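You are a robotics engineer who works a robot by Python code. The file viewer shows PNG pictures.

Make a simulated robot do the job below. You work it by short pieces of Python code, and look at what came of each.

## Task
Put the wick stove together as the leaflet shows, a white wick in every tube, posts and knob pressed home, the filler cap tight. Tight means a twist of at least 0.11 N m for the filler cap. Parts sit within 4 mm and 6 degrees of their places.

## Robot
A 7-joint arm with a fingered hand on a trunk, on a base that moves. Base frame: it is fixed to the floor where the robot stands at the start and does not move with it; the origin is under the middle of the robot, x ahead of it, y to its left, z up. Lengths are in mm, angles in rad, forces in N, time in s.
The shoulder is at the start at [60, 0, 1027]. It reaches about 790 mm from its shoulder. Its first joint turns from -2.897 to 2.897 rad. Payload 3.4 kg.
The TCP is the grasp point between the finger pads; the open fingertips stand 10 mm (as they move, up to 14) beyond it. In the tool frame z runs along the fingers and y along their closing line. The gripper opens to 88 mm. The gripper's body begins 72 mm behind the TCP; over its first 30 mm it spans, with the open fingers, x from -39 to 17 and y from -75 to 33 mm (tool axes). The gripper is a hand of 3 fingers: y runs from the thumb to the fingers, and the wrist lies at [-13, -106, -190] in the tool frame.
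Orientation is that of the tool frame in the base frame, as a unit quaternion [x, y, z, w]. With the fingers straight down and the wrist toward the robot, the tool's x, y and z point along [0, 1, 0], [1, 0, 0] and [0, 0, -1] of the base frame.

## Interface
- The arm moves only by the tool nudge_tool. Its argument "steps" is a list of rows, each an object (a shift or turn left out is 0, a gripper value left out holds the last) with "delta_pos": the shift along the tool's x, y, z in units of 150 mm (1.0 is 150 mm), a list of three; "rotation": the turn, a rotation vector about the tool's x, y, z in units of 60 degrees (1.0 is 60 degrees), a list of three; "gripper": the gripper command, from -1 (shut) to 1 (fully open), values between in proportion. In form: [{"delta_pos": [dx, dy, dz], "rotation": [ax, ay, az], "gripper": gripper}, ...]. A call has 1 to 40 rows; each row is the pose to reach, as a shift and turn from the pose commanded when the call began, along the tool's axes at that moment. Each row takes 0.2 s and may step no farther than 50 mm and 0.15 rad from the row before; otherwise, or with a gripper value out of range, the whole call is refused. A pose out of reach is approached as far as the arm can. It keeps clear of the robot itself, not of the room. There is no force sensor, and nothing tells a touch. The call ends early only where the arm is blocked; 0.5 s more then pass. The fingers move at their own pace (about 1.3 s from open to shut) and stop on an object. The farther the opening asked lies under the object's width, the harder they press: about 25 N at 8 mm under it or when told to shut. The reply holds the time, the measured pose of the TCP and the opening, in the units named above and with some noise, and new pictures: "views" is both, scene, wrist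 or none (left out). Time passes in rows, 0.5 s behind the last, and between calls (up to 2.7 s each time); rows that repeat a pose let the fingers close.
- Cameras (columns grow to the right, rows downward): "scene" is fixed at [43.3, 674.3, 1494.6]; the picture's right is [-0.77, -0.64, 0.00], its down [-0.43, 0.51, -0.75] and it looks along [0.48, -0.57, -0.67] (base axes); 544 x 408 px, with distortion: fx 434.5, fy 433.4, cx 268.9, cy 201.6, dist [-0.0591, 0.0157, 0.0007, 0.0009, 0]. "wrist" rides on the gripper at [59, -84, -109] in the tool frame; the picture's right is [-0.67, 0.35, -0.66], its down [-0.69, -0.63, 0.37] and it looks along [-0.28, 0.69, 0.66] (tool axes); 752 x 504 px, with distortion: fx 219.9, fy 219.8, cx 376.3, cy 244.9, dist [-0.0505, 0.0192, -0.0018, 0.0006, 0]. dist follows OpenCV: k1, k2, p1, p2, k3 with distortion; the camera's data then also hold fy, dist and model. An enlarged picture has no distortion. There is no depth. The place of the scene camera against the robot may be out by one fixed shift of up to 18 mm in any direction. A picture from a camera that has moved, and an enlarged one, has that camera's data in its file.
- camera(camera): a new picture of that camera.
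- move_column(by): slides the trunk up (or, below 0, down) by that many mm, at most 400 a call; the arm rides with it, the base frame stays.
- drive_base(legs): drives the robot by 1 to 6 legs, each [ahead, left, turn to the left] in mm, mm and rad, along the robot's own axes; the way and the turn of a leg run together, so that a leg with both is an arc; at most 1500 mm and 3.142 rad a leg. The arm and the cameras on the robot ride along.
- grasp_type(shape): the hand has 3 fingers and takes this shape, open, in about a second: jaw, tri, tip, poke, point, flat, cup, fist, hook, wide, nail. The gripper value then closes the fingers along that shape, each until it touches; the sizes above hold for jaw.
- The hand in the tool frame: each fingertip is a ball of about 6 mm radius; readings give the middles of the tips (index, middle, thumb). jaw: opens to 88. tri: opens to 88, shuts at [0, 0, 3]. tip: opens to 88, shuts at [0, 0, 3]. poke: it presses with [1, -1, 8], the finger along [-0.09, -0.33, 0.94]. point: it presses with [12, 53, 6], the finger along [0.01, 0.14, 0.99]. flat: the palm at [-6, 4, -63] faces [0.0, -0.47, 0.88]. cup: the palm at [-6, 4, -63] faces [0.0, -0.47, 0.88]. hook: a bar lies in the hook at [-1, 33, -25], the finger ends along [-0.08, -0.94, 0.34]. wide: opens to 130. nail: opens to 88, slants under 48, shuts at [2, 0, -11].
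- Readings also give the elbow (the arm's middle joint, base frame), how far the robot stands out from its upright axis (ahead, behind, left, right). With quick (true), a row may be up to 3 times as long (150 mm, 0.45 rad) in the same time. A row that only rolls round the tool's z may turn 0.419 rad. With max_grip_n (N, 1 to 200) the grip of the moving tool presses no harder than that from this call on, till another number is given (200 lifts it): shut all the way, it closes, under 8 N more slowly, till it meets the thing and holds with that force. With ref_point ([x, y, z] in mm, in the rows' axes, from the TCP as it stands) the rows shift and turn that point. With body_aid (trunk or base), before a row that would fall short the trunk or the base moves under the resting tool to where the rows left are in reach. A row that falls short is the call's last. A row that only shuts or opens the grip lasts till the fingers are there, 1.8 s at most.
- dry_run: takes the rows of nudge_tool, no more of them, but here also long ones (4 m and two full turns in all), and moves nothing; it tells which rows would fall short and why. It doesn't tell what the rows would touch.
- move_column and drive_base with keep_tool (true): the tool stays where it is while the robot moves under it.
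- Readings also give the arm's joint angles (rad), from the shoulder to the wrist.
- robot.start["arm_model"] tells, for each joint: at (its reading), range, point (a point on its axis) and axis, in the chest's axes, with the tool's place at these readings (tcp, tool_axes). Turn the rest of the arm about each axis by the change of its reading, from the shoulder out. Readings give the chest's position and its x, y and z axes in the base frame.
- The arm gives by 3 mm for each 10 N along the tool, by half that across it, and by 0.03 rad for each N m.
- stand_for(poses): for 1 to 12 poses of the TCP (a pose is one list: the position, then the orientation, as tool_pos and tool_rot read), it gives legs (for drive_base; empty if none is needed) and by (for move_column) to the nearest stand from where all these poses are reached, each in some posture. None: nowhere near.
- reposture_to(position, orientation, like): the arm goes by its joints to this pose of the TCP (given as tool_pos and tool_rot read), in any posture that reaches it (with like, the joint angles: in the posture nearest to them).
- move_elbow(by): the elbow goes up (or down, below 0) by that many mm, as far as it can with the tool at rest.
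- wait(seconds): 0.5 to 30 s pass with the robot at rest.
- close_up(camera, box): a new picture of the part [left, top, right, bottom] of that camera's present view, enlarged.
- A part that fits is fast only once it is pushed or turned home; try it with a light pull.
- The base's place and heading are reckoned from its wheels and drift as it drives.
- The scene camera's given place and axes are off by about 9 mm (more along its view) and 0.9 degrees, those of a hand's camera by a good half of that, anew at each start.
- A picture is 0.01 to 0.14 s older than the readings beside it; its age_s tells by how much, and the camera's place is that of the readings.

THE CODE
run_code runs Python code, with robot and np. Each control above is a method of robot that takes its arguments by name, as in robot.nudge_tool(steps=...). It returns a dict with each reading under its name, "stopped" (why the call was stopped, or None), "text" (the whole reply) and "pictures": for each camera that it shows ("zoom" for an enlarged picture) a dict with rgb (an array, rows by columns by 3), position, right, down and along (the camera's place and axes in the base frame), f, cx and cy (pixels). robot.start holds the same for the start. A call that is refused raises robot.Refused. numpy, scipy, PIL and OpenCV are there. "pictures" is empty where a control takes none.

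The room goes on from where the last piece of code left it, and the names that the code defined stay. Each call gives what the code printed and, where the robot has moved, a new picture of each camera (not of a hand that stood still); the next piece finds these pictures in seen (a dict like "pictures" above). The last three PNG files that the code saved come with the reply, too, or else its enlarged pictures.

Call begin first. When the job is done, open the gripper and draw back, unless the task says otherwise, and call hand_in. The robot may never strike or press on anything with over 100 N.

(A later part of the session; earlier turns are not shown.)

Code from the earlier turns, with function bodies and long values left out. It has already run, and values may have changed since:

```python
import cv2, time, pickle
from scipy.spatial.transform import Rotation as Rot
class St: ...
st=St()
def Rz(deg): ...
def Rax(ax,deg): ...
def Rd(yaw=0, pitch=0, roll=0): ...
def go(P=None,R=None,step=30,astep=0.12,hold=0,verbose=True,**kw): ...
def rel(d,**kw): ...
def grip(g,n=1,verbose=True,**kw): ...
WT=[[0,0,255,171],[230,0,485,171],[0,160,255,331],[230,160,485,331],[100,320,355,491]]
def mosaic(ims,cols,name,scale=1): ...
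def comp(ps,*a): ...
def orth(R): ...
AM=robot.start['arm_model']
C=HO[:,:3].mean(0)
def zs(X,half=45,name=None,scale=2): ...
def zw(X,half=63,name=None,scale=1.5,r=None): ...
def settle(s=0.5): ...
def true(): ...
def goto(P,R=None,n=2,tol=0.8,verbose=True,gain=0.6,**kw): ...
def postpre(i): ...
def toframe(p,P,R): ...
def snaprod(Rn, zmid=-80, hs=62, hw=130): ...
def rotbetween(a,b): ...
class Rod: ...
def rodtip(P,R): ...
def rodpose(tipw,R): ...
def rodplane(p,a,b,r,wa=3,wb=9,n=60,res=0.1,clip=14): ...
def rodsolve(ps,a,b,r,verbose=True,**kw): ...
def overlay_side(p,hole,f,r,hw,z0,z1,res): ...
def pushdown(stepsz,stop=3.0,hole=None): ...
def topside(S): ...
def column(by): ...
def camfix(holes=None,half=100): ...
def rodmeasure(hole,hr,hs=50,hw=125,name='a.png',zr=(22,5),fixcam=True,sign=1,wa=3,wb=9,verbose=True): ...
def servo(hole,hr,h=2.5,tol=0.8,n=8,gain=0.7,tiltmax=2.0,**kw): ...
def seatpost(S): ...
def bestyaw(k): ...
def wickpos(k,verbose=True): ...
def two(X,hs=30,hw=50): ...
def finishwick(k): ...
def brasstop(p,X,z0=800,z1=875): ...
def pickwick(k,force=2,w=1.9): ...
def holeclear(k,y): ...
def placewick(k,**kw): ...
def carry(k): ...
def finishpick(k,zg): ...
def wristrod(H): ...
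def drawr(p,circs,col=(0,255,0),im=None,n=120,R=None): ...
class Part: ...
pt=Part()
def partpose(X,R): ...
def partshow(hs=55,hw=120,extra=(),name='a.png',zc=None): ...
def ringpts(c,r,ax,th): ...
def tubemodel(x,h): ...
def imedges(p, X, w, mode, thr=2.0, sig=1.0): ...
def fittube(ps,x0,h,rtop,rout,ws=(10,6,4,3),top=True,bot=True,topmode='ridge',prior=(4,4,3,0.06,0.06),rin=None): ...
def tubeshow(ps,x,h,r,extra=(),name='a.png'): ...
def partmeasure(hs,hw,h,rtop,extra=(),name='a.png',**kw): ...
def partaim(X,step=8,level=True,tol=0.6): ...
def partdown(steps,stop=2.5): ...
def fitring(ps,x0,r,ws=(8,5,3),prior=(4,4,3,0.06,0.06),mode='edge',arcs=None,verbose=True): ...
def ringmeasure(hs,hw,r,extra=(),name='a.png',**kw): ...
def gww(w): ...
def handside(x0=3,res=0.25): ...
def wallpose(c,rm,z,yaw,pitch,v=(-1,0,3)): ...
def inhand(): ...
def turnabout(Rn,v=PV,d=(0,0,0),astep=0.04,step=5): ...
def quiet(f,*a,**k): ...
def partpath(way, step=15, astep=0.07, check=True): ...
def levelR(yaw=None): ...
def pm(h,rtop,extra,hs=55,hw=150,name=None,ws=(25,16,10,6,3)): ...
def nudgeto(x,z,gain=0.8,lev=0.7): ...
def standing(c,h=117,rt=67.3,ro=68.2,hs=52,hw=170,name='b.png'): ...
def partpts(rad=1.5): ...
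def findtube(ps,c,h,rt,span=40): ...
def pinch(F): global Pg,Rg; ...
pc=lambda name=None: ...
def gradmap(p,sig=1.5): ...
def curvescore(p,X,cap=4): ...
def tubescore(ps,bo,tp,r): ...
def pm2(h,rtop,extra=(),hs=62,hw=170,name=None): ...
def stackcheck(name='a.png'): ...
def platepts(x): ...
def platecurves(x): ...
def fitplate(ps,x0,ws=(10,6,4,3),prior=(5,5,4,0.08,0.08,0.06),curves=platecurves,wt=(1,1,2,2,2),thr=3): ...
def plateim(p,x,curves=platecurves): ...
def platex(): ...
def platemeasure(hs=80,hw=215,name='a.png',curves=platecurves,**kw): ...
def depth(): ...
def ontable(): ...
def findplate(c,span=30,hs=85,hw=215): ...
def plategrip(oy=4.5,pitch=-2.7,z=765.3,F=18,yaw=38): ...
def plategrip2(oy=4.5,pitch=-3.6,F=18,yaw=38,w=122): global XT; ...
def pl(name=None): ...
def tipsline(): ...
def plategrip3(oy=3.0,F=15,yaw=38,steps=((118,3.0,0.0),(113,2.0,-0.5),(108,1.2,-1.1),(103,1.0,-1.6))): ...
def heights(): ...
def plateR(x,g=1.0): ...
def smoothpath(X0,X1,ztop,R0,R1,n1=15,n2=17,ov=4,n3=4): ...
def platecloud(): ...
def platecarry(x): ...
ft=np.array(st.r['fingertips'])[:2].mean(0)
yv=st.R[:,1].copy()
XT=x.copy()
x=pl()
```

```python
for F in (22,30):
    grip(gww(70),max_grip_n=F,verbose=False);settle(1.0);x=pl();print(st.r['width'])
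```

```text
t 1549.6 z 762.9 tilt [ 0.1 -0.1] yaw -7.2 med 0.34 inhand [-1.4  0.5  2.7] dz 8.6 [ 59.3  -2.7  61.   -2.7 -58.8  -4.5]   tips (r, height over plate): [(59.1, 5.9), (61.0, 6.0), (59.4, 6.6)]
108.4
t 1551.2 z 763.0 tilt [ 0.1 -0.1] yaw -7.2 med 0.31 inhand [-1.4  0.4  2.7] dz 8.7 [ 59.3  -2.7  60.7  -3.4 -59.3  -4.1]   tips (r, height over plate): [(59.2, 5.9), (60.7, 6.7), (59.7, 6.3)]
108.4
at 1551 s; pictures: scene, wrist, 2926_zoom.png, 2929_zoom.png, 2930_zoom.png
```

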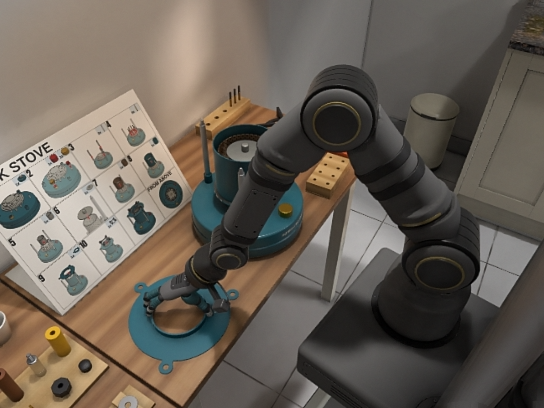

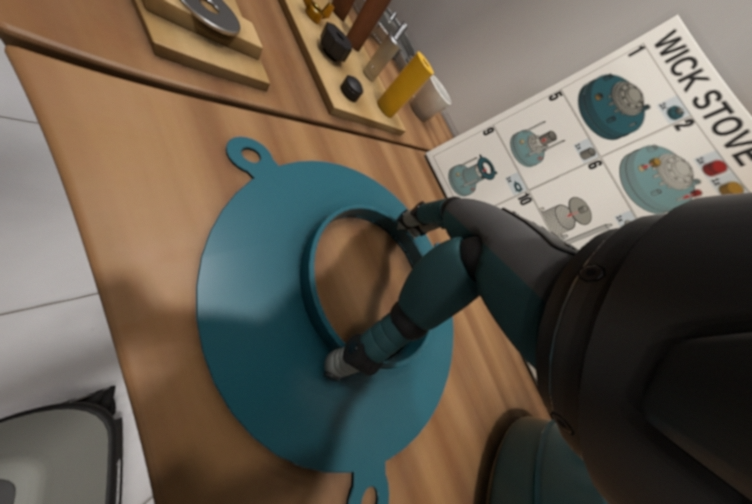

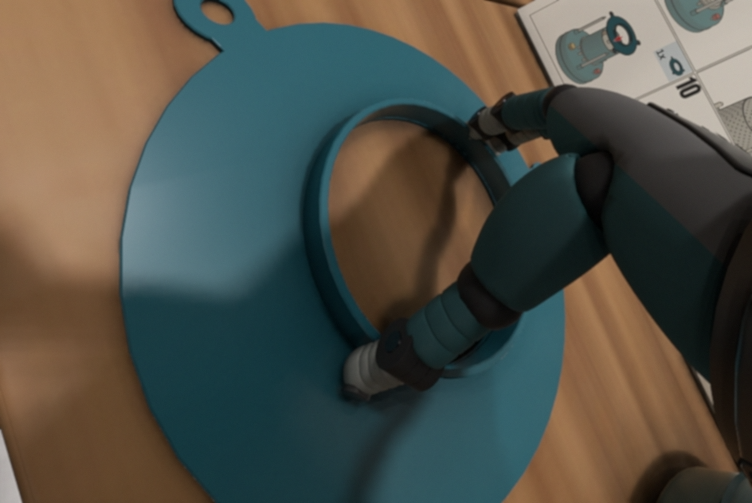

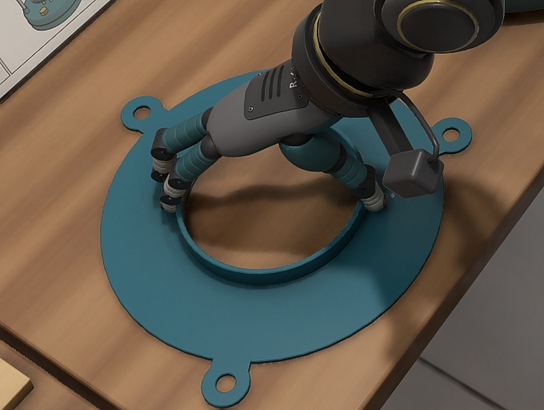

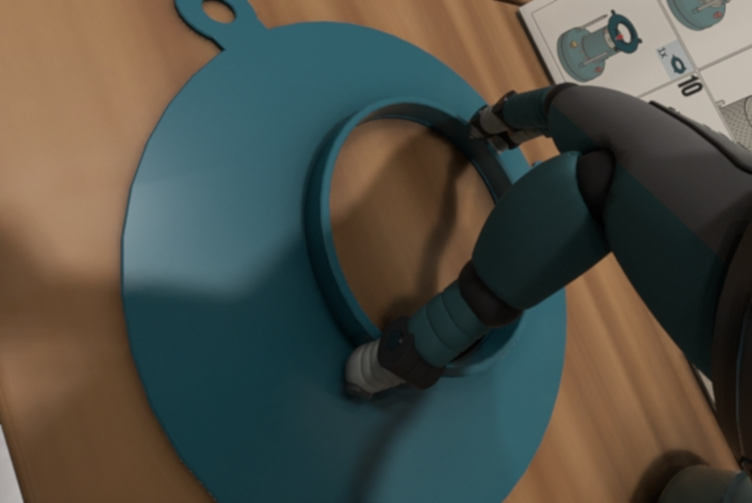

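```python
XT=x.copy();XT[2]=763;XT[3:5]=0
for i in range(6):
    rel([0,0,1.6],verbose=False);x=pl()
    if heights().max()>12: break
```

```text
t 1551.9 z 762.9 tilt [ 0.1 -0.1] yaw -7.0 med 0.33 inhand [-1.5  0.4  3. ] dz 7.3 [ 59.3  -2.7  59.5  -3.3 -59.3  -4.1]   tips (r, height over plate): [(59.2, 6.2), (59.5, 6.9), (59.7, 6.6)]
t 1552.5 z 763.6 tilt [ 0.2 -0.1] yaw -7.1 med 0.32 inhand [-1.7 -0.2  3.1] dz 6.5 [ 58.   -3.1  57.7  -3.  -59.3  -4.1]   tips (r, height over plate): [(58.6, 6.8), (58.3, 6.8), (59.2, 6.5)]
t 1553.0 z 763.0 tilt [-0.  -0.1] yaw -7.2 med 0.34 inhand [-1.4 -0.6  4.1] dz 5.4 [ 58.   -3.1  57.5  -2.5 -59.3  -4.1]   tips (r, height over plate): [(58.9, 7.6), (58.5, 7.1), (58.8, 7.8)]
t 1553.4 z 762.5 tilt [-0.3  0.2] yaw -7.4 med 0.32 inhand [-0.9 -0.1  4.4] dz 3.5 [ 58.   -3.1  57.5  -2.5 -58.8  -3.7]   tips (r, height over plate): [(58.4, 7.6), (58.1, 6.9), (58.7, 8.0)]
t 1554.0 z 763.2 tilt [0.4 0. ] yaw -7.3 med 0.36 inhand [-1.  -0.6  4.2] dz 2.4 [ 56.5  -2.1  57.5  -2.5 -58.8  -3.7]   tips (r, height over plate): [(57.4, 6.5), (58.6, 6.9), (58.2, 7.6)]
t 1554.4 z 764.1 tilt [0.5 0.5] yaw -7.6 med 0.31 inhand [-1.1  0.1  4.4] dz 1.9 [ 56.5  -2.1  56.8  -1.8 -58.8  -3.7]   tips (r, height over plate): [(56.7, 6.8), (57.2, 6.5), (59.0, 7.9)]
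at 1554 s; pictures: scene, wrist, 2946_zoom.png, 2948_zoom.png, 2949_zoom.png
```

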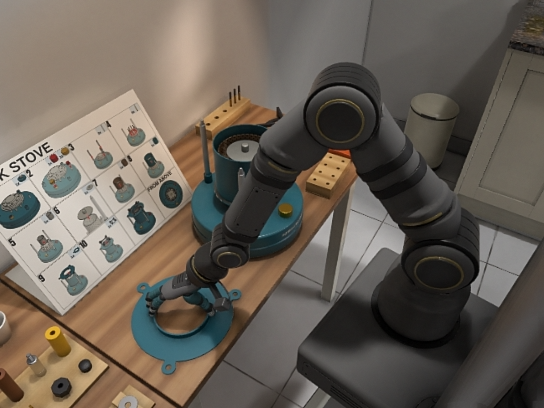

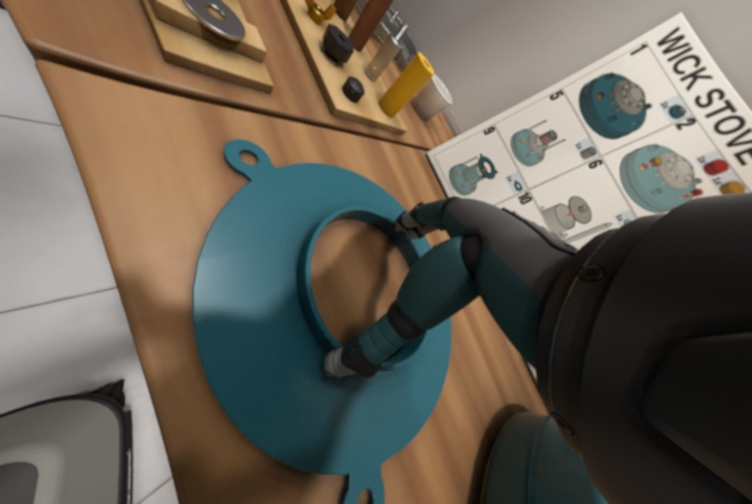

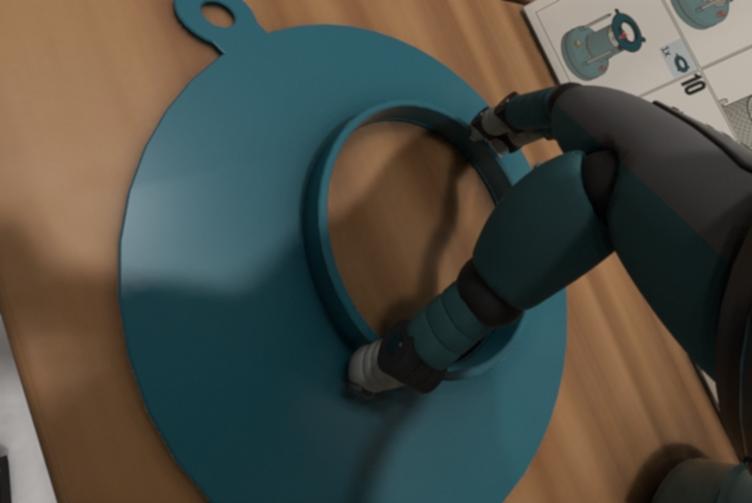

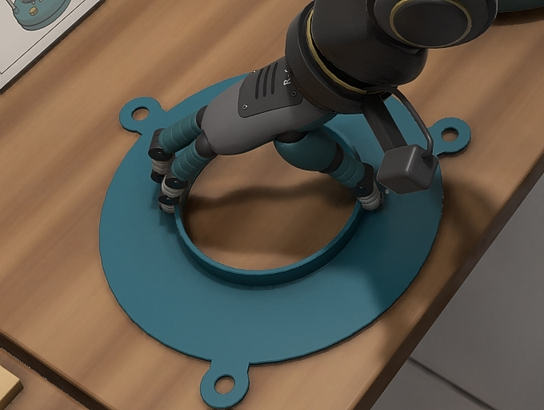

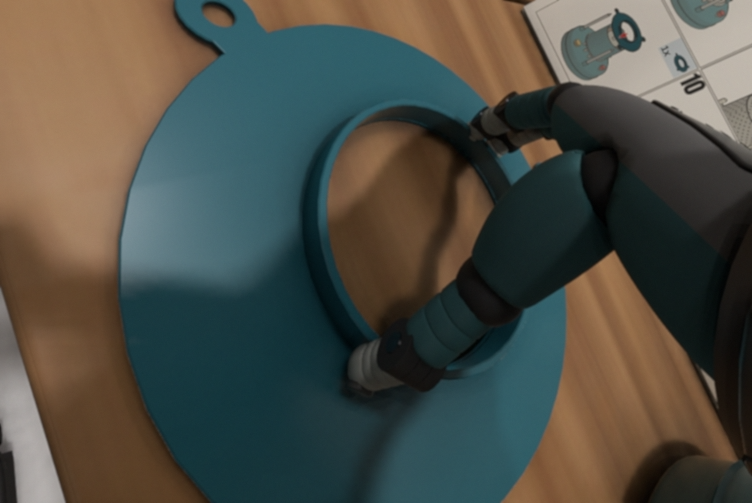

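```python
for i in range(3):
    rel([0,0,2],verbose=False);x=pl()
for i in range(6):
    settle(2.5);x=pl()
    if heights().max()>12: break
print(st.r['width'])
```

```text
t 1554.9 z 764.9 tilt [0.9 0.7] yaw -7.3 med 0.31 inhand [-1.3 -0.4  4.4] dz 0.7 [ 56.5  -2.1  56.8  -1.8 -58.8  -3.7]   tips (r, height over plate): [(57.2, 6.9), (57.7, 6.6), (58.5, 7.7)]
t 1555.5 z 766.5 tilt [1.7 0.4] yaw -7.5 med 0.30 inhand [-1.5 -0.1  4.8] dz 0.7 [ 56.5  -2.1  56.8  -1.1 -59.5  -4.3]   tips (r, height over plate): [(57.0, 7.4), (57.3, 6.5), (59.5, 8.5)]
t 1556.1 z 769.6 tilt [ 2.2 -0.3] yaw -7.6 med 0.32 inhand [-0.7 -0.1  4.6] dz 1.6 [ 56.5  -2.1  56.8  -1.1 -59.   -3.3]   tips (r, height over plate): [(56.8, 7.0), (57.4, 6.3), (59.0, 7.4)]
t 1558.6 z 769.9 tilt [1.7 0.3] yaw -6.7 med 0.31 inhand [-0.9 -0.2  4.7] dz 2.0 [ 56.8  -2.7  56.6  -1.5 -59.   -3.3]   tips (r, height over plate): [(57.4, 7.8), (57.2, 6.7), (58.9, 7.5)]
t 1561.1 z 767.8 tilt [ 0.7 -0.7] yaw -7.3 med 0.30 inhand [-1.1 -1.4  6.8] dz 2.0 [ 55.3  -1.   56.6  -0.2 -59.6  -4.6]   tips (r, height over plate): [(57.2, 6.7), (58.6, 6.1), (58.0, 12.3)]
103.2
at 1561 s; pictures: scene, wrist, 2962_zoom.png, 2964_zoom.png, 2965_zoom.png
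```

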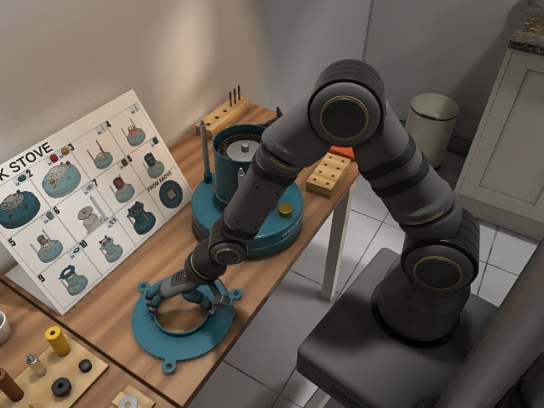

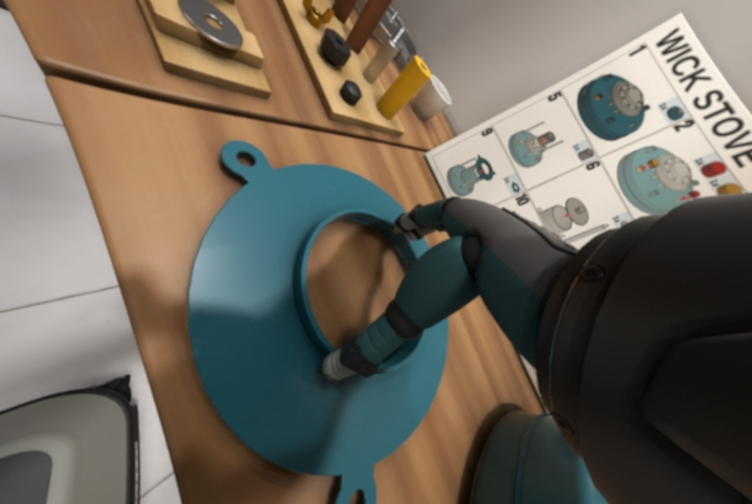

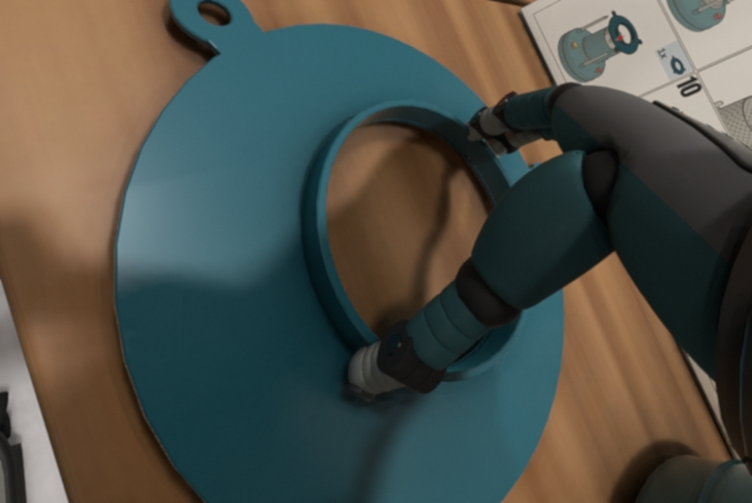

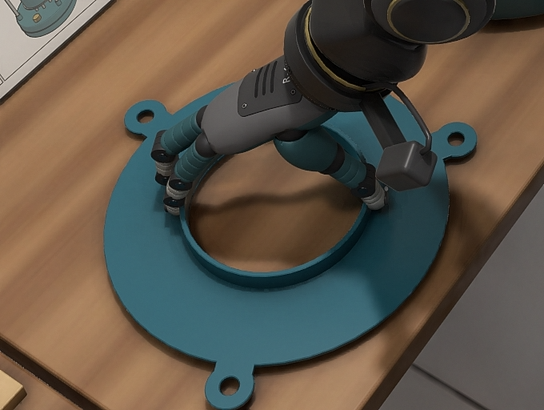

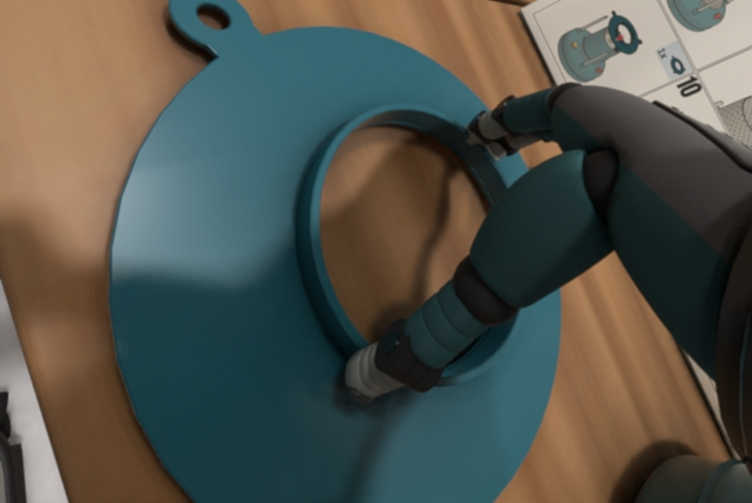

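```python
rel([0,0,-5],step=3,verbose=False);x=pl()
grip(gww(122),max_grip_n=15,verbose=False);settle(0.5)
rel([0,0,35],step=12,verbose=False)
XT=findplate(x[:2],span=8)
```

```text
t 1562.3 z 762.9 tilt [ 0.1 -0.1] yaw -7.3 med 0.33 inhand [-1.9 -1.6  6.9] dz 2.3 [ 55.3  -1.   55.9  -1.8 -60.7  -3.4]   tips (r, height over plate): [(57.6, 6.6), (58.2, 7.3), (58.8, 11.8)]
plate [462.3  402.8  762.45] [-0.03  0.22 -2.49] 0.4389434892659075
at 1566 s; pictures: scene, wrist, a.png
```

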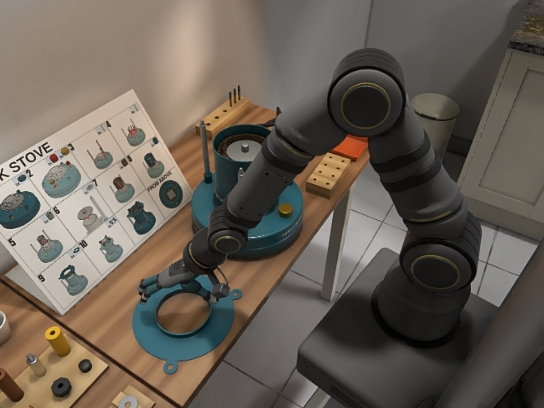

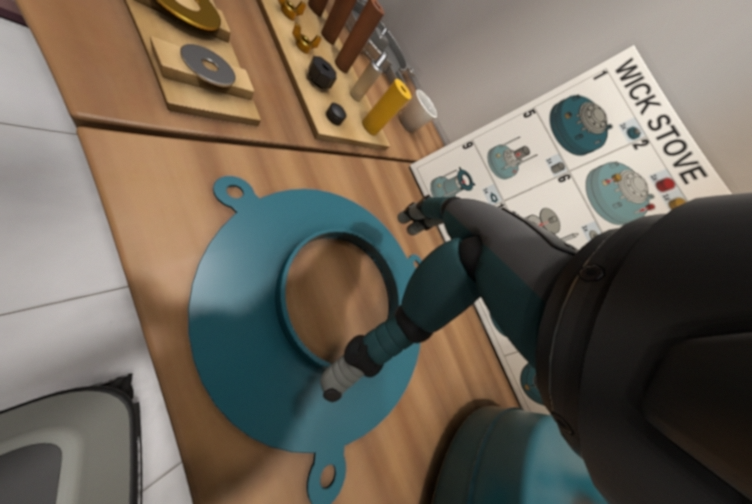

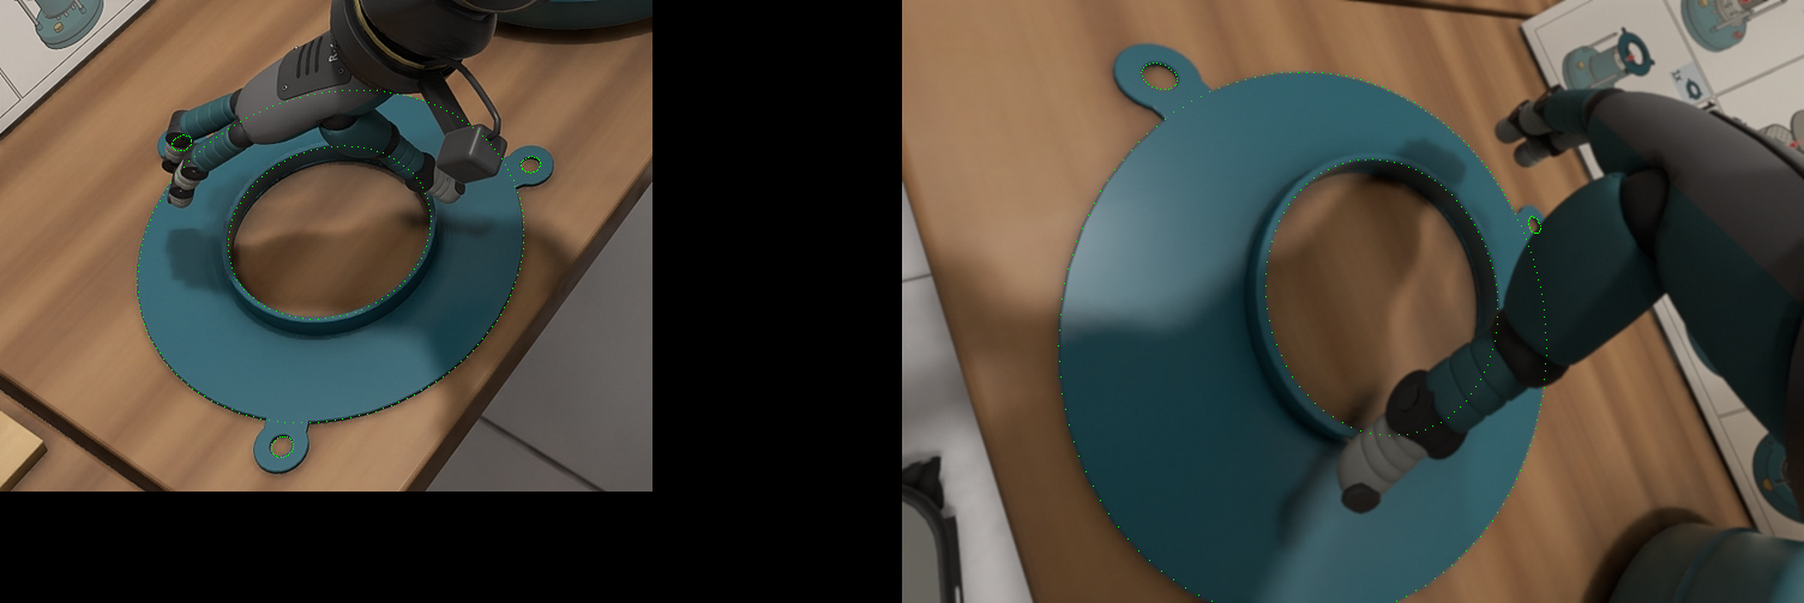

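```python
AX=np.array(AM['axis']);AX/=np.linalg.norm(AX,axis=1)[:,None];PT=np.array(AM['point']);RG=np.array(AM['range']);QA=np.array(AM['at'])
def rodr(a,t):
    K=np.array([[0,-a[2],a[1]],[a[2],0,-a[0]],[-a[1],a[0],0]]);return np.eye(3)+np.sin(t)*K+(1-np.cos(t))*K@K
def chain(q):
    Q=np.eye(3);t=np.zeros(3);pts=[];axs=[]
    for j in range(7):
        pts.append(Q@PT[j]+t);axs.append(Q@AX[j]);M=rodr(AX[j],q[j]-QA[j]);t=Q@(PT[j]-M@PT[j])+t;Q=Q@M
    return Q@np.array(AM['tcp'])+t,Q@orth(np.array(AM['tool_axes']).T),np.array(pts),np.array(axs)
def ik(P,R,q0,it=60):
    q=np.array(q0,float);mid=RG.mean(1);hw=(RG[:,1]-RG[:,0])/2
    for i in range(it):
        p,r,pts,axs=chain(q);e=np.r_[(P-p)/300,Rot.from_matrix(R@r.T).as_rotvec()]
        J=np.r_[np.cross(axs,p-pts).T/300,axs.T];Ji=J.T@np.linalg.inv(J@J.T+1e-3*np.eye(6))
        s=(q-mid)/hw;g=-s**7*0.5*(i<it-10)
        dq=Ji@e+(np.eye(7)-Ji@J)@g;dq*=min(1,0.4/max(abs(dq).max(),1e-9));q=np.clip(q+dq,RG[:,0],RG[:,1])
    return q,np.linalg.norm(e),np.minimum(q-RG[:,0],RG[:,1]-q).min()
def Rflip(yaw,e,roll=0):
    u=np.array([np.cos(np.radians(yaw)),np.sin(np.radians(yaw)),0]);up=np.array([0,0,1.]);e=np.radians(e)
    z=u*np.cos(e)+up*np.sin(e);y=u*np.sin(e)-up*np.cos(e);return Rax(u,roll)@np.array([np.cross(y,z),y,z]).T
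U=np.array([np.cos(np.radians(7.7)),np.sin(np.radians(7.7)),0]);Vv=np.array([-U[1],U[0],0])
Pst=np.array([C[0],C[1],1000])-78*U;Ptb=np.array([330,385,761.])
rng=np.random.default_rng(0)
print(chain(st.r['joint angles'])[2]+st.r['chest position'])
for nm,Pw in (('stove',Pst),('table',Ptb)):
  for base in ([45,180,1027],[-100,180,1027],[-250,180,1027],[-250,300,1027],[-250,100,1027]):
    res=[]
    for k in range(10):
        q,e,m=ik(Pw-np.array(base),Rflip(7.7,22),rng.uniform(RG[:,0],RG[:,1])*0.7)
        if e<2e-3: res.append((round(m,2),q.round(2).tolist(),(chain(q)[2][3]+base).round(0).tolist()))
    print(nm,base)
    for r_ in sorted(res,reverse=True)[:3]: print('    ',r_)
```

```text
[[ 103.7   179.9   876.8 ]
 [ 103.77  179.87 1030.3 ]
 [ 137.24  188.32 1100.39]
 [ 242.21  223.31 1249.18]
 [ 308.94  264.75 1179.17]
 [ 392.    327.57  995.44]
 [ 424.26  352.88  938.73]]
stove [45, 180, 1027]
stove [-100, 180, 1027]
     (np.float64(0.27), [2.19, -0.98, 1.76, 2.29, -0.49, -1.23, -2.02], [116.0, 339.0, 1167.0])
     (np.float64(0.27), [1.58, 1.34, 1.5, 2.29, 0.3, -0.54, 1.53], [-7.0, -74.0, 1086.0])
     (np.float64(0.27), [1.58, 1.33, 1.5, 2.29, 0.3, -0.54, 1.55], [-7.0, -74.0, 1088.0])
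stove [-250, 180, 1027]
     (np.float64(0.96), [-0.48, 0.95, -0.94, 1.61, -0.58, -0.82, -2.05], [21.0, 258.0, 1163.0])
     (np.float64(0.94), [-0.47, 0.93, -0.92, 1.61, -0.59, -0.82, -2.06], [21.0, 256.0, 1165.0])
     (np.float64(0.86), [1.02, 1.2, 1.25, 1.61, 0.26, -0.33, 1.78], [-32.0, -13.0, 1111.0])
stove [-250, 300, 1027]
     (np.float64(1.06), [0.9, 0.95, 0.71, 1.38, 1.8, 0.32, 0.6], [-31.0, 136.0, 1158.0])
     (np.float64(0.88), [-0.23, 1.18, -1.12, 1.38, -0.62, -1.06, -1.81], [58.0, 325.0, 1113.0])
     (np.float64(0.8), [1.14, 1.26, 1.23, 1.38, 0.23, -0.0, 1.72], [-55.0, 84.0, 1095.0])
stove [-250, 100, 1027]
     (np.float64(0.9), [0.85, 1.16, 1.23, 1.65, 0.32, -0.5, 1.82], [-5.0, -63.0, 1120.0])
     (np.float64(0.9), [0.85, 1.16, 1.22, 1.65, 0.32, -0.5, 1.83], [-5.0, -62.0, 1121.0])
     (np.float64(0.31), [2.32, -1.15, 1.92, 1.65, -0.43, -0.78, -1.81], [-0.0, 256.0, 1122.0])
table [45, 180, 1027]
     (np.float64(0.06), [-2.76, 1.67, -0.66, 2.28, 2.57, -0.31, 2.94], [-125.0, 293.0, 974.0])
table [-100, 180, 1027]
     (np.float64(0.44), [-1.43, 1.27, -0.41, 2.12, -2.17, 1.07, 0.4], [10.0, 433.0, 1076.0])
     (np.float64(0.44), [-1.51, 1.3, -0.47, 2.12, -2.14, 1.01, 0.45], [-9.0, 437.0, 1067.0])
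     (np.float64(0.28), [0.29, 1.72, 0.79, 2.12, -0.19, -1.73, 2.2], [211.0, 131.0, 966.0])
table [-250, 180, 1027]
     (np.float64(0.47), [-1.28, 1.52, -0.75, 1.7, -2.39, 0.72, 0.57], [-92.0, 423.0, 1016.0])
     (np.float64(0.43), [0.28, 1.63, 0.87, 1.7, -0.1, -1.26, 2.22], [67.0, 134.0, 989.0])
     (np.float64(0.43), [0.27, 1.63, 0.87, 1.7, -0.1, -1.26, 2.22], [67.0, 135.0, 989.0])
table [-250, 300, 1027]
     (np.float64(0.43), [-1.17, 1.63, -0.84, 1.89, 0.49, -0.96, -2.2], [-65.0, 528.0, 989.0])
     (np.float64(0.43), [-1.17, 1.63, -0.84, 1.89, 0.49, -0.96, -2.2], [-65.0, 528.0, 988.0])
     (np.float64(0.43), [-1.17, 1.63, -0.84, 1.89, 0.49, -0.96, -2.2], [-65.0, 528.0, 988.0])
table [-250, 100, 1027]
     (np.float64(0.62), [-1.2, 1.44, -0.58, 1.47, -2.15, 0.69, 0.13], [-78.0, 337.0, 1033.0])
     (np.float64(0.53), [-1.32, 1.53, -0.74, 1.47, -2.08, 0.58, 0.23], [-102.0, 347.0, 1012.0])
     (np.float64(0.43), [-0.03, 1.63, 0.87, 1.47, 0.09, -1.26, 2.24], [68.0, 134.0, 990.0])
at 1566 s; pictures: none, as the robot has not moved
```

```python
a=zs([400,400,760],110);b=zw([400,400,760],300)
def edgeview(p,z=760):
    # up = +U, right = -V
    im=comp([p],U*620+Vv*520+[0,0,z],-Vv,-U,360,280,0.5)
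    for s in range(360,620,20):
        y=int((620-s)/0.5);cv2.line(im,(0,y),(10,y),(255,255,0),1);cv2.putText(im,str(s),(12,y+4),0,0.35,(255,255,0),1)
        for v in range(180,520,20): cv2.circle(im,(int((520-v)/0.5),y),1,(0,255,0),-1)
    return im
mosaic([edgeview(a),edgeview(b)],2,'a.png',1.0)
print(XT[:3]@U,XT[:3]@Vv,np.array([C[0],C[1],0])@U,np.array([C[0],C[1],0])@Vv)
print(WT)
```

```text
512.106407193259 337.228680967427 553.3597612750912 46.587111246316276
[[0, 0, 255, 171], [230, 0, 485, 171], [0, 160, 255, 331], [230, 160, 485, 331], [100, 320, 355, 491]]
at 1566 s; pictures: a.png
```

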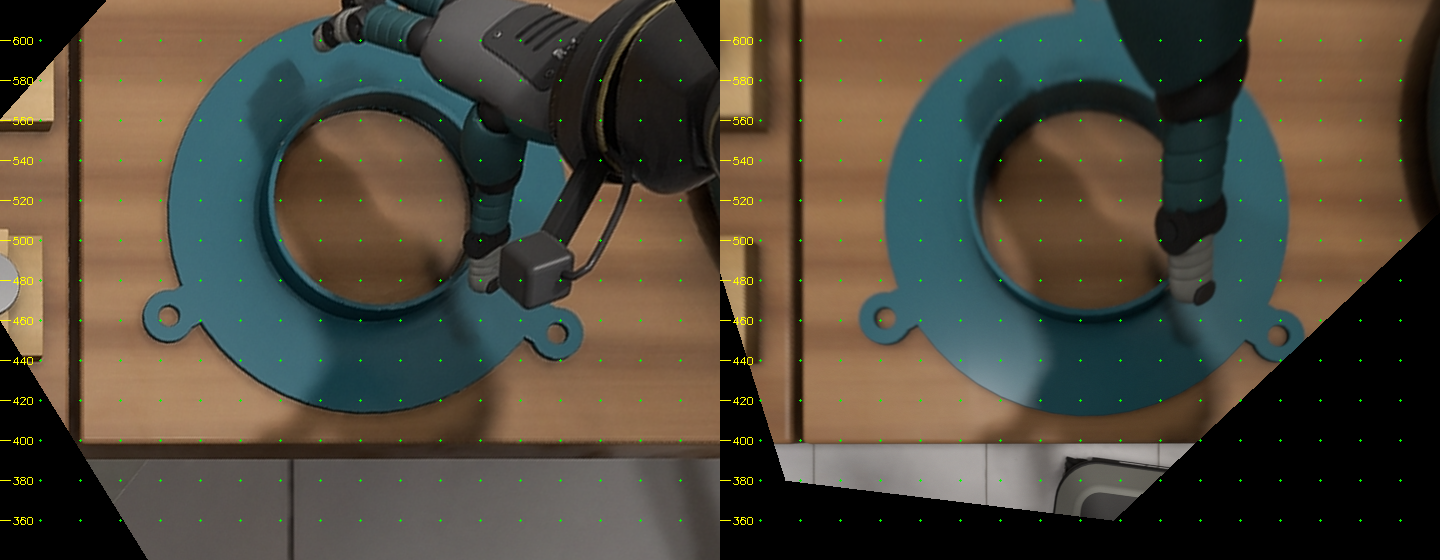

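```python
XT[2]=763;XT[3:5]=0
R=Rd(30,0.0)
T=np.array([XT[0],XT[1],770])-R@np.array([-1.5,0.5,-7]);T[2]=800
goto(T,R,tol=0.8);T[2]=771.5
goto(T,R,step=5,tol=0.8);ontable()
grip(gww(88),max_grip_n=5,verbose=False);settle(1.5);x=pl('a.png')
```

```text
at [460.83 403.76 799.33] miss [-0.29 -0.1  -0.67] off [3.29 9.   2.09] aerr [ 0.68 -0.43 -0.1 ] w 121.4
at [460.64 404.27 771.17] miss [-0.48  0.42 -0.33] off [3.66 9.36 2.07] aerr [ 0.69 -0.39 -0.05] w 121.4
TCP z 771.2 dz 2.1 121.4   tips (r, height over plate): [(66.3, 18.5), (66.4, 15.6), (68.4, 17.2)]
t 1573.4 z 763.3 tilt [ 0.  -0.1] yaw -2.7 med 0.32 inhand [-1.1  0.2  9.3] dz 3.5 [ 57.9  -1.7  58.9  -1.2 -59.1  -4.5]   tips (r, height over plate): [(58.0, 12.0), (59.1, 11.4), (59.5, 12.9)]
at 1573 s; pictures: scene, wrist, a.png
```

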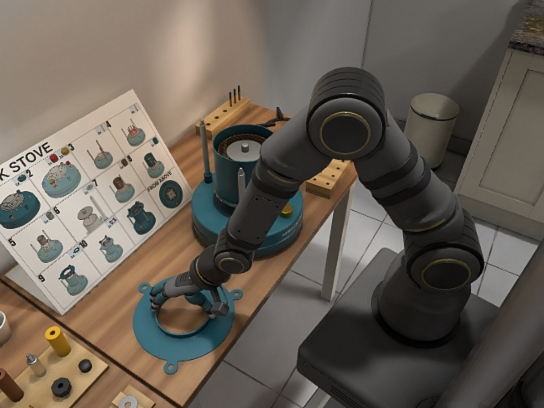

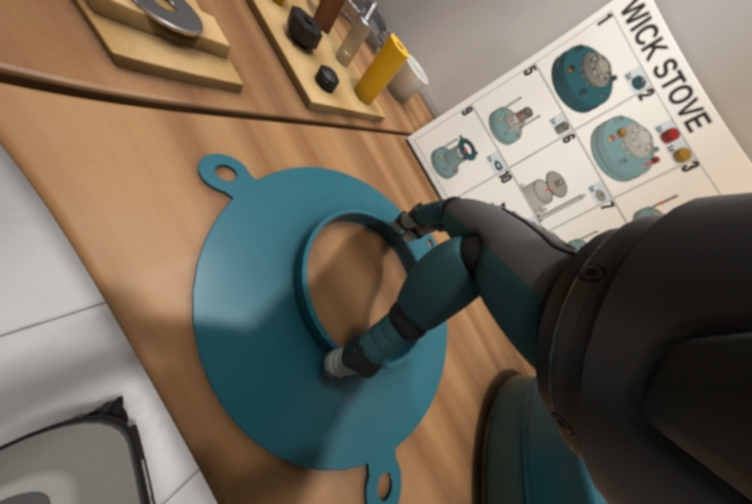

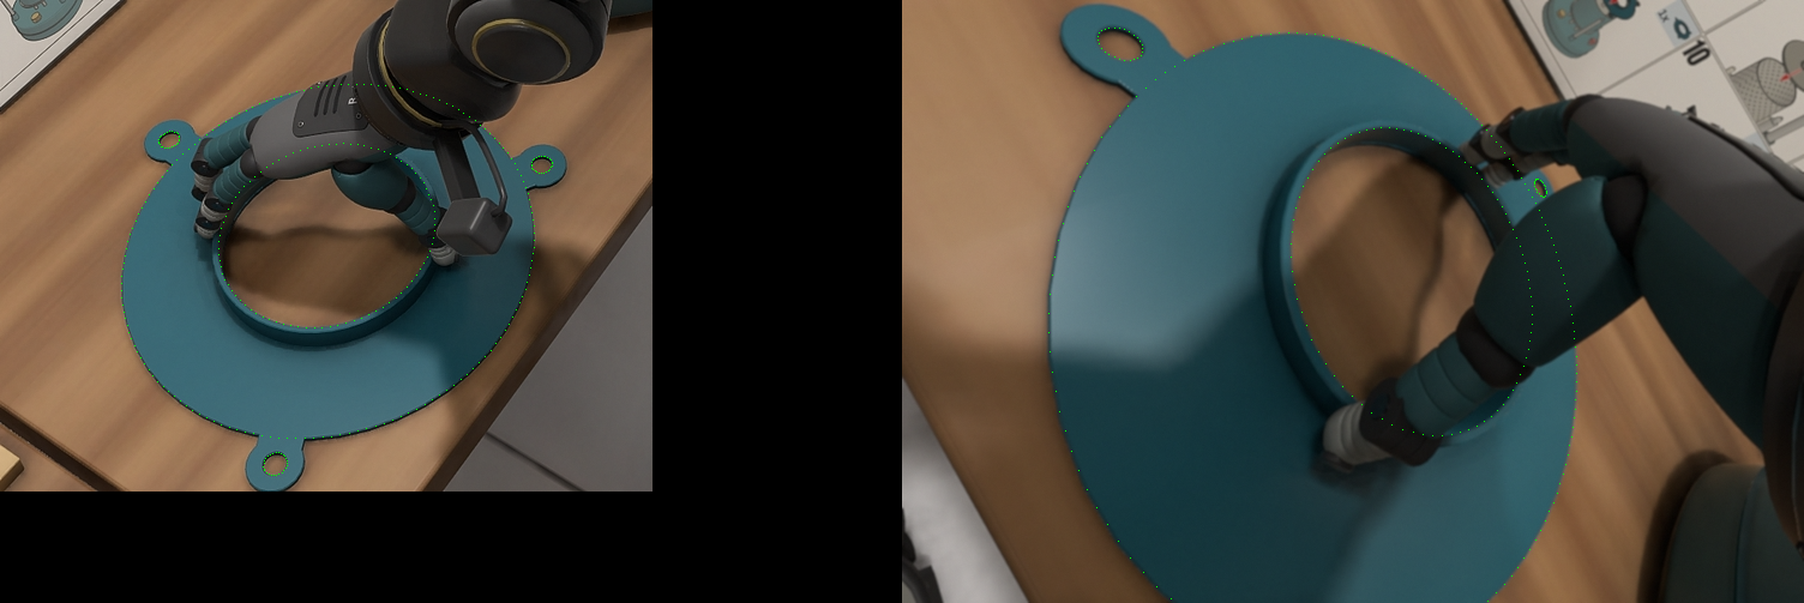

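```python
XT=x.copy();XT[2]=763;XT[3:5]=0
rel([0,0,-3.5],step=2,verbose=False);ontable()
for i in range(3):
    x=pl();s=x[:3]@U
    d=-U*(s-452.5)/(3-i);Rn=Rz(-np.degrees(x[5])/(3-i))@st.R
    go(st.P+d+st.R@pt.top-Rn@pt.top,Rn,step=4,verbose=False)
x=pl('a.png');print(x[:3]@U,x[:3]@Vv)
```

```text
TCP z 771.3 dz 5.7 103.4   tips (r, height over plate): [(58.9, 11.1), (59.8, 10.6), (58.7, 11.7)]
t 1574.1 z 763.2 tilt [ 0.1 -0.3] yaw -2.7 med 0.33 inhand [-1.6 -0.3  8.1] dz 5.7 [ 57.9  -1.7  58.9  -1.2 -59.1  -4.5]   tips (r, height over plate): [(58.5, 10.8), (59.4, 10.3), (59.1, 11.5)]
t 1575.6 z 762.7 tilt [-0.1 -0.2] yaw -2.5 med 0.36 inhand [-2.   1.2  7.2] dz 4.3 [ 58.5  -3.3  58.8  -0.5 -59.1  -4.2]   tips (r, height over plate): [(57.7, 11.4), (57.9, 8.6), (60.4, 10.6)]
t 1577.3 z 763.4 tilt [ 0.1 -0. ] yaw -2.0 med 0.31 inhand [-2.   1.   6.6] dz 4.4 [ 58.9  -3.4  58.8  -0.5 -60.   -4.8]   tips (r, height over plate): [(58.1, 11.2), (58.0, 8.2), (61.3, 10.3)]
t 1579.0 z 763.2 tilt [-0.1  0.1] yaw 0.4 med 0.34 inhand [-1.9  1.3  6.7] dz 4.2 [ 58.9  -3.4  58.8  -0.5 -58.8  -4.3]   tips (r, height over plate): [(57.8, 10.9), (57.8, 7.9), (60.3, 10.1)]
452.3391787041166 337.3609418283993
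at 1579 s; pictures: scene, wrist, a.png
```

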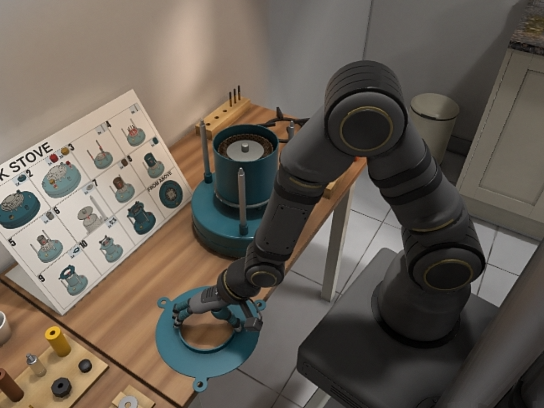

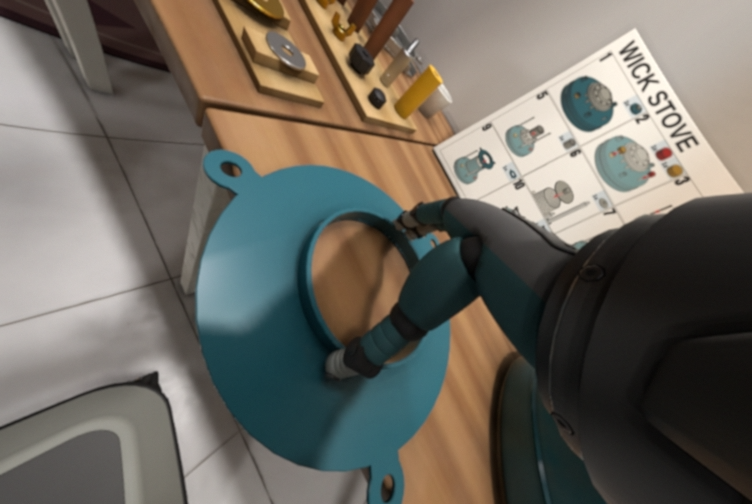

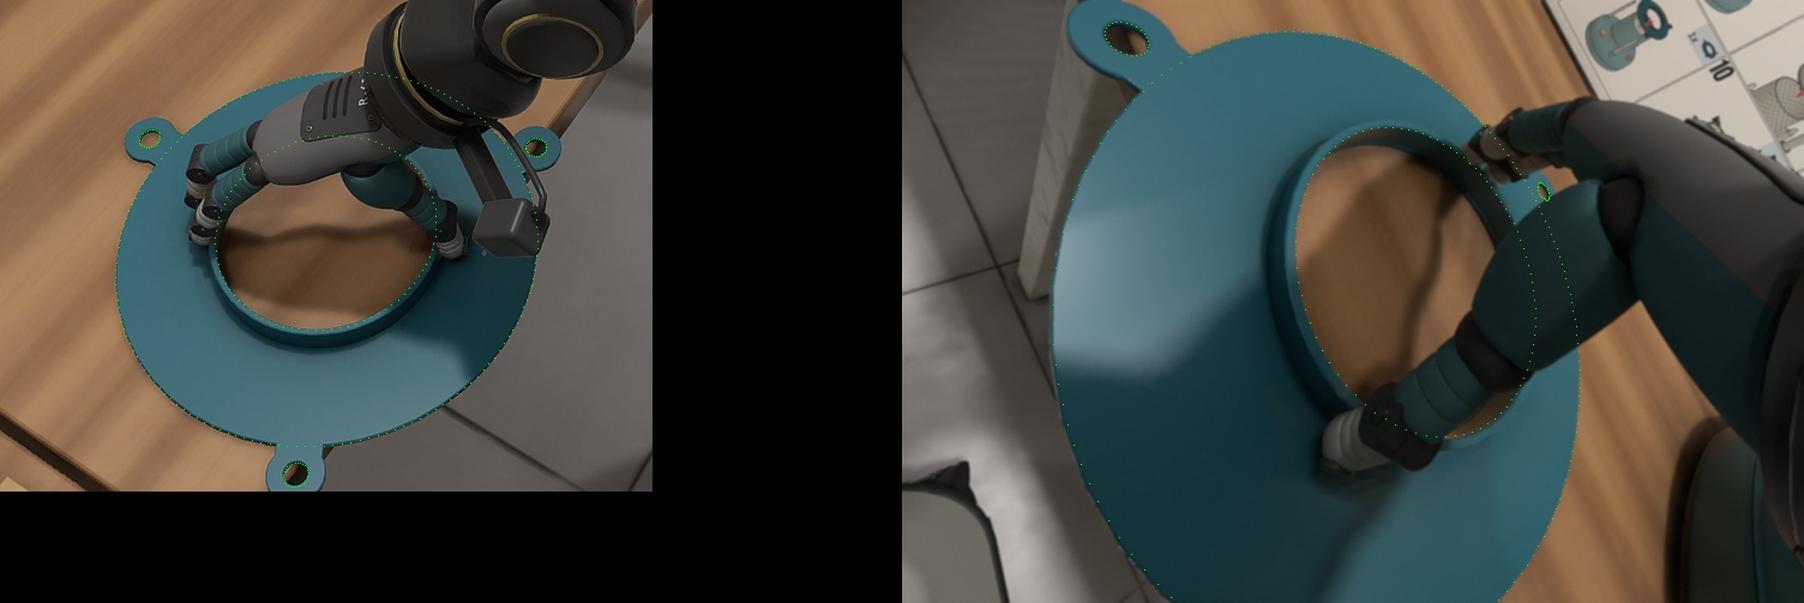

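```python
rel([0,0,1.2],verbose=False)
for w in (112,116,122): grip(gww(w),verbose=False)
rel([0,0,60],step=12,verbose=False)
XT=findplate(x[:2],span=4);XT[2]=763;XT[3:5]=0
print(XT[:3]@U,XT[:3]@Vv)
Ptb=XT[:3]-78*U;Ptb[2]=761
# search stands with continuous path
def pathpts():
    P0=Ptb-60*U;P1=Ptb;P2=Ptb+40*U+[0,0,30];P3=P2.copy();P3[2]=1030;P4=Pst+[0,0,30];P5=Pst-[0,0,8];P6=P5-60*U
    L=[P0,P1,P2,P3,P4,P5,P6];out=[]
    for a,b in zip(L,L[1:]):
        n=int(np.ceil(np.linalg.norm(b-a)/70));out+=[a+(b-a)*i/n for i in range(n)]
    return out+[L[-1]]
PP=pathpts();res=[]
for bx in (-300,-240,-180):
  for by in (100,180,260,340):
    for bz in (880,960,1030):
      base=np.array([bx,by,bz])
      for q0 in ([-1.2,1.44,-0.58,1.47,-2.15,0.69,0.13],[0.28,1.63,0.87,1.7,-0.1,-1.26,2.22],[-1.17,1.63,-0.84,1.89,0.49,-0.96,-2.2],[0.9,0.95,0.71,1.38,1.8,0.32,0.6]):
        q,e,m=ik(PP[0]-base,Rflip(7.7,25),q0,40);qs=[q];mm=m
        if e>2e-3: continue
        for P_ in PP[1:]:
            q,e,m=ik(P_-base,Rflip(7.7,25),q,14);qs.append(q);mm=min(mm,m if e<3e-3 else -1)
        qs=np.array(qs);res.append((round(mm,2),base.tolist(),qs[0].round(2).tolist(),qs[-2].round(2).tolist(),abs(np.diff(qs,axis=0)).max().round(2),abs(qs[:,5]).min().round(2),abs(qs[:,1]).min().round(2)))
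for r_ in sorted(res,reverse=True)[:16]: print(r_)
```

```text
plate [402.66 394.61 763.08] [0.06 0.01 0.3 ] 0.32881187000952466
451.90431062686855 337.10432338943053
(np.float64(0.63), [-300, 100, 880], [0.2, 1.4, 1.15, 1.84, 0.2, -1.38, 1.99], [0.7, 1.06, 1.34, 1.25, 1.04, -0.38, 1.12], np.float64(0.36), np.float64(0.38), np.float64(0.96))
(np.float64(0.56), [-300, 100, 880], [-1.38, 1.02, -0.75, 1.84, -2.29, 0.63, 0.13], [-0.63, 0.95, -1.17, 1.25, -0.92, -0.58, -1.46], np.float64(0.44), np.float64(0.07), np.float64(0.79))
(np.float64(0.51), [-300, 180, 880], [0.51, 1.41, 1.16, 2.06, 0.07, -1.32, 1.97], [0.83, 1.05, 1.3, 1.2, 1.42, -0.23, 0.74], np.float64(0.47), np.float64(0.23), np.float64(0.96))
(np.float64(0.51), [-300, 180, 880], [-1.65, 1.47, -1.2, 2.06, 0.31, -0.54, -1.95], [-0.29, 0.8, -0.8, 1.2, -1.08, -0.58, -1.64], np.float64(0.36), np.float64(0.03), np.float64(0.54))
(np.float64(0.5), [-300, 260, 960], [0.72, 1.54, 0.96, 2.06, -0.26, -1.21, 2.08], [0.87, 1.13, 1.07, 1.15, 0.9, 0.04, 1.28], np.float64(0.36), np.float64(0.04), np.float64(0.97))
(np.float64(0.5), [-300, 180, 960], [0.41, 1.55, 0.98, 1.92, -0.1, -1.33, 2.1], [0.86, 1.22, 1.3, 1.3, 0.68, -0.23, 1.35], np.float64(0.34), np.float64(0.15), np.float64(1.04))
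(np.float64(0.49), [-240, 100, 880], [-1.96, 1.56, -1.24, 2.03, 0.49, -0.23, -1.98], [-0.74, 0.6, -1.01, 1.61, -0.85, -0.51, -1.9], np.float64(0.29), np.float64(0.01), np.float64(0.41))
(np.float64(0.49), [-300, 100, 960], [0.11, 1.54, 0.99, 1.7, 0.07, -1.37, 2.13], [0.72, 1.2, 1.3, 1.35, 0.57, -0.4, 1.51], np.float64(0.35), np.float64(0.36), np.float64(1.06))
(np.float64(0.47), [-300, 260, 960], [-1.4, 1.56, -0.96, 2.06, 0.49, -0.87, -2.1], [-0.24, 1.17, -1.14, 1.15, -0.66, -0.89, -1.65], np.float64(0.36), np.float64(0.48), np.float64(0.92))
(np.float64(0.47), [-300, 100, 880], [-1.73, 1.56, -1.26, 1.84, 0.4, -0.26, -1.96], [-0.07, 0.63, -0.12, 1.25, -1.02, -0.21, -2.1], np.float64(0.57), np.float64(0.02), np.float64(0.42))
(np.float64(0.46), [-240, 180, 960], [0.44, 1.57, 0.96, 2.11, -0.14, -1.52, 2.09], [1.11, 1.23, 1.44, 1.65, 0.53, -0.37, 1.44], np.float64(0.28), np.float64(0.31), np.float64(1.07))
(np.float64(0.45), [-300, 340, 960], [1.02, 1.54, 0.94, 2.12, -0.43, -1.02, 2.09], [0.81, 1.15, 0.83, 0.86, 0.75, 0.33, 1.56], np.float64(0.42), np.float64(0.1), np.float64(0.95))
(np.float64(0.45), [-300, 340, 960], [-1.16, 1.54, -0.94, 2.12, 0.36, -1.13, -2.08], [0.04, 1.28, -1.16, 0.86, -0.67, -0.94, -1.54], np.float64(0.42), np.float64(0.73), np.float64(0.98))
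(np.float64(0.44), [-240, 180, 960], [-1.78, 1.59, -0.96, 2.11, 0.76, -0.6, -2.17], [-0.65, 1.0, -1.23, 1.65, -0.59, -0.91, -1.83], np.float64(0.28), np.float64(0.28), np.float64(0.84))
(np.float64(0.44), [-240, 100, 960], [0.11, 1.54, 0.98, 1.89, 0.06, -1.56, 2.15], [0.95, 1.18, 1.42, 1.7, 0.46, -0.54, 1.59], np.float64(0.29), np.float64(0.5), np.float64(1.03))
(np.float64(0.44), [-240, 100, 880], [0.18, 1.37, 1.14, 2.03, 0.23, -1.56, 2.05], [0.96, 1.02, 1.5, 1.61, 0.84, -0.49, 1.35], np.float64(0.29), np.float64(0.48), np.float64(0.92))
at 1584 s; pictures: scene, wrist, a.png
```

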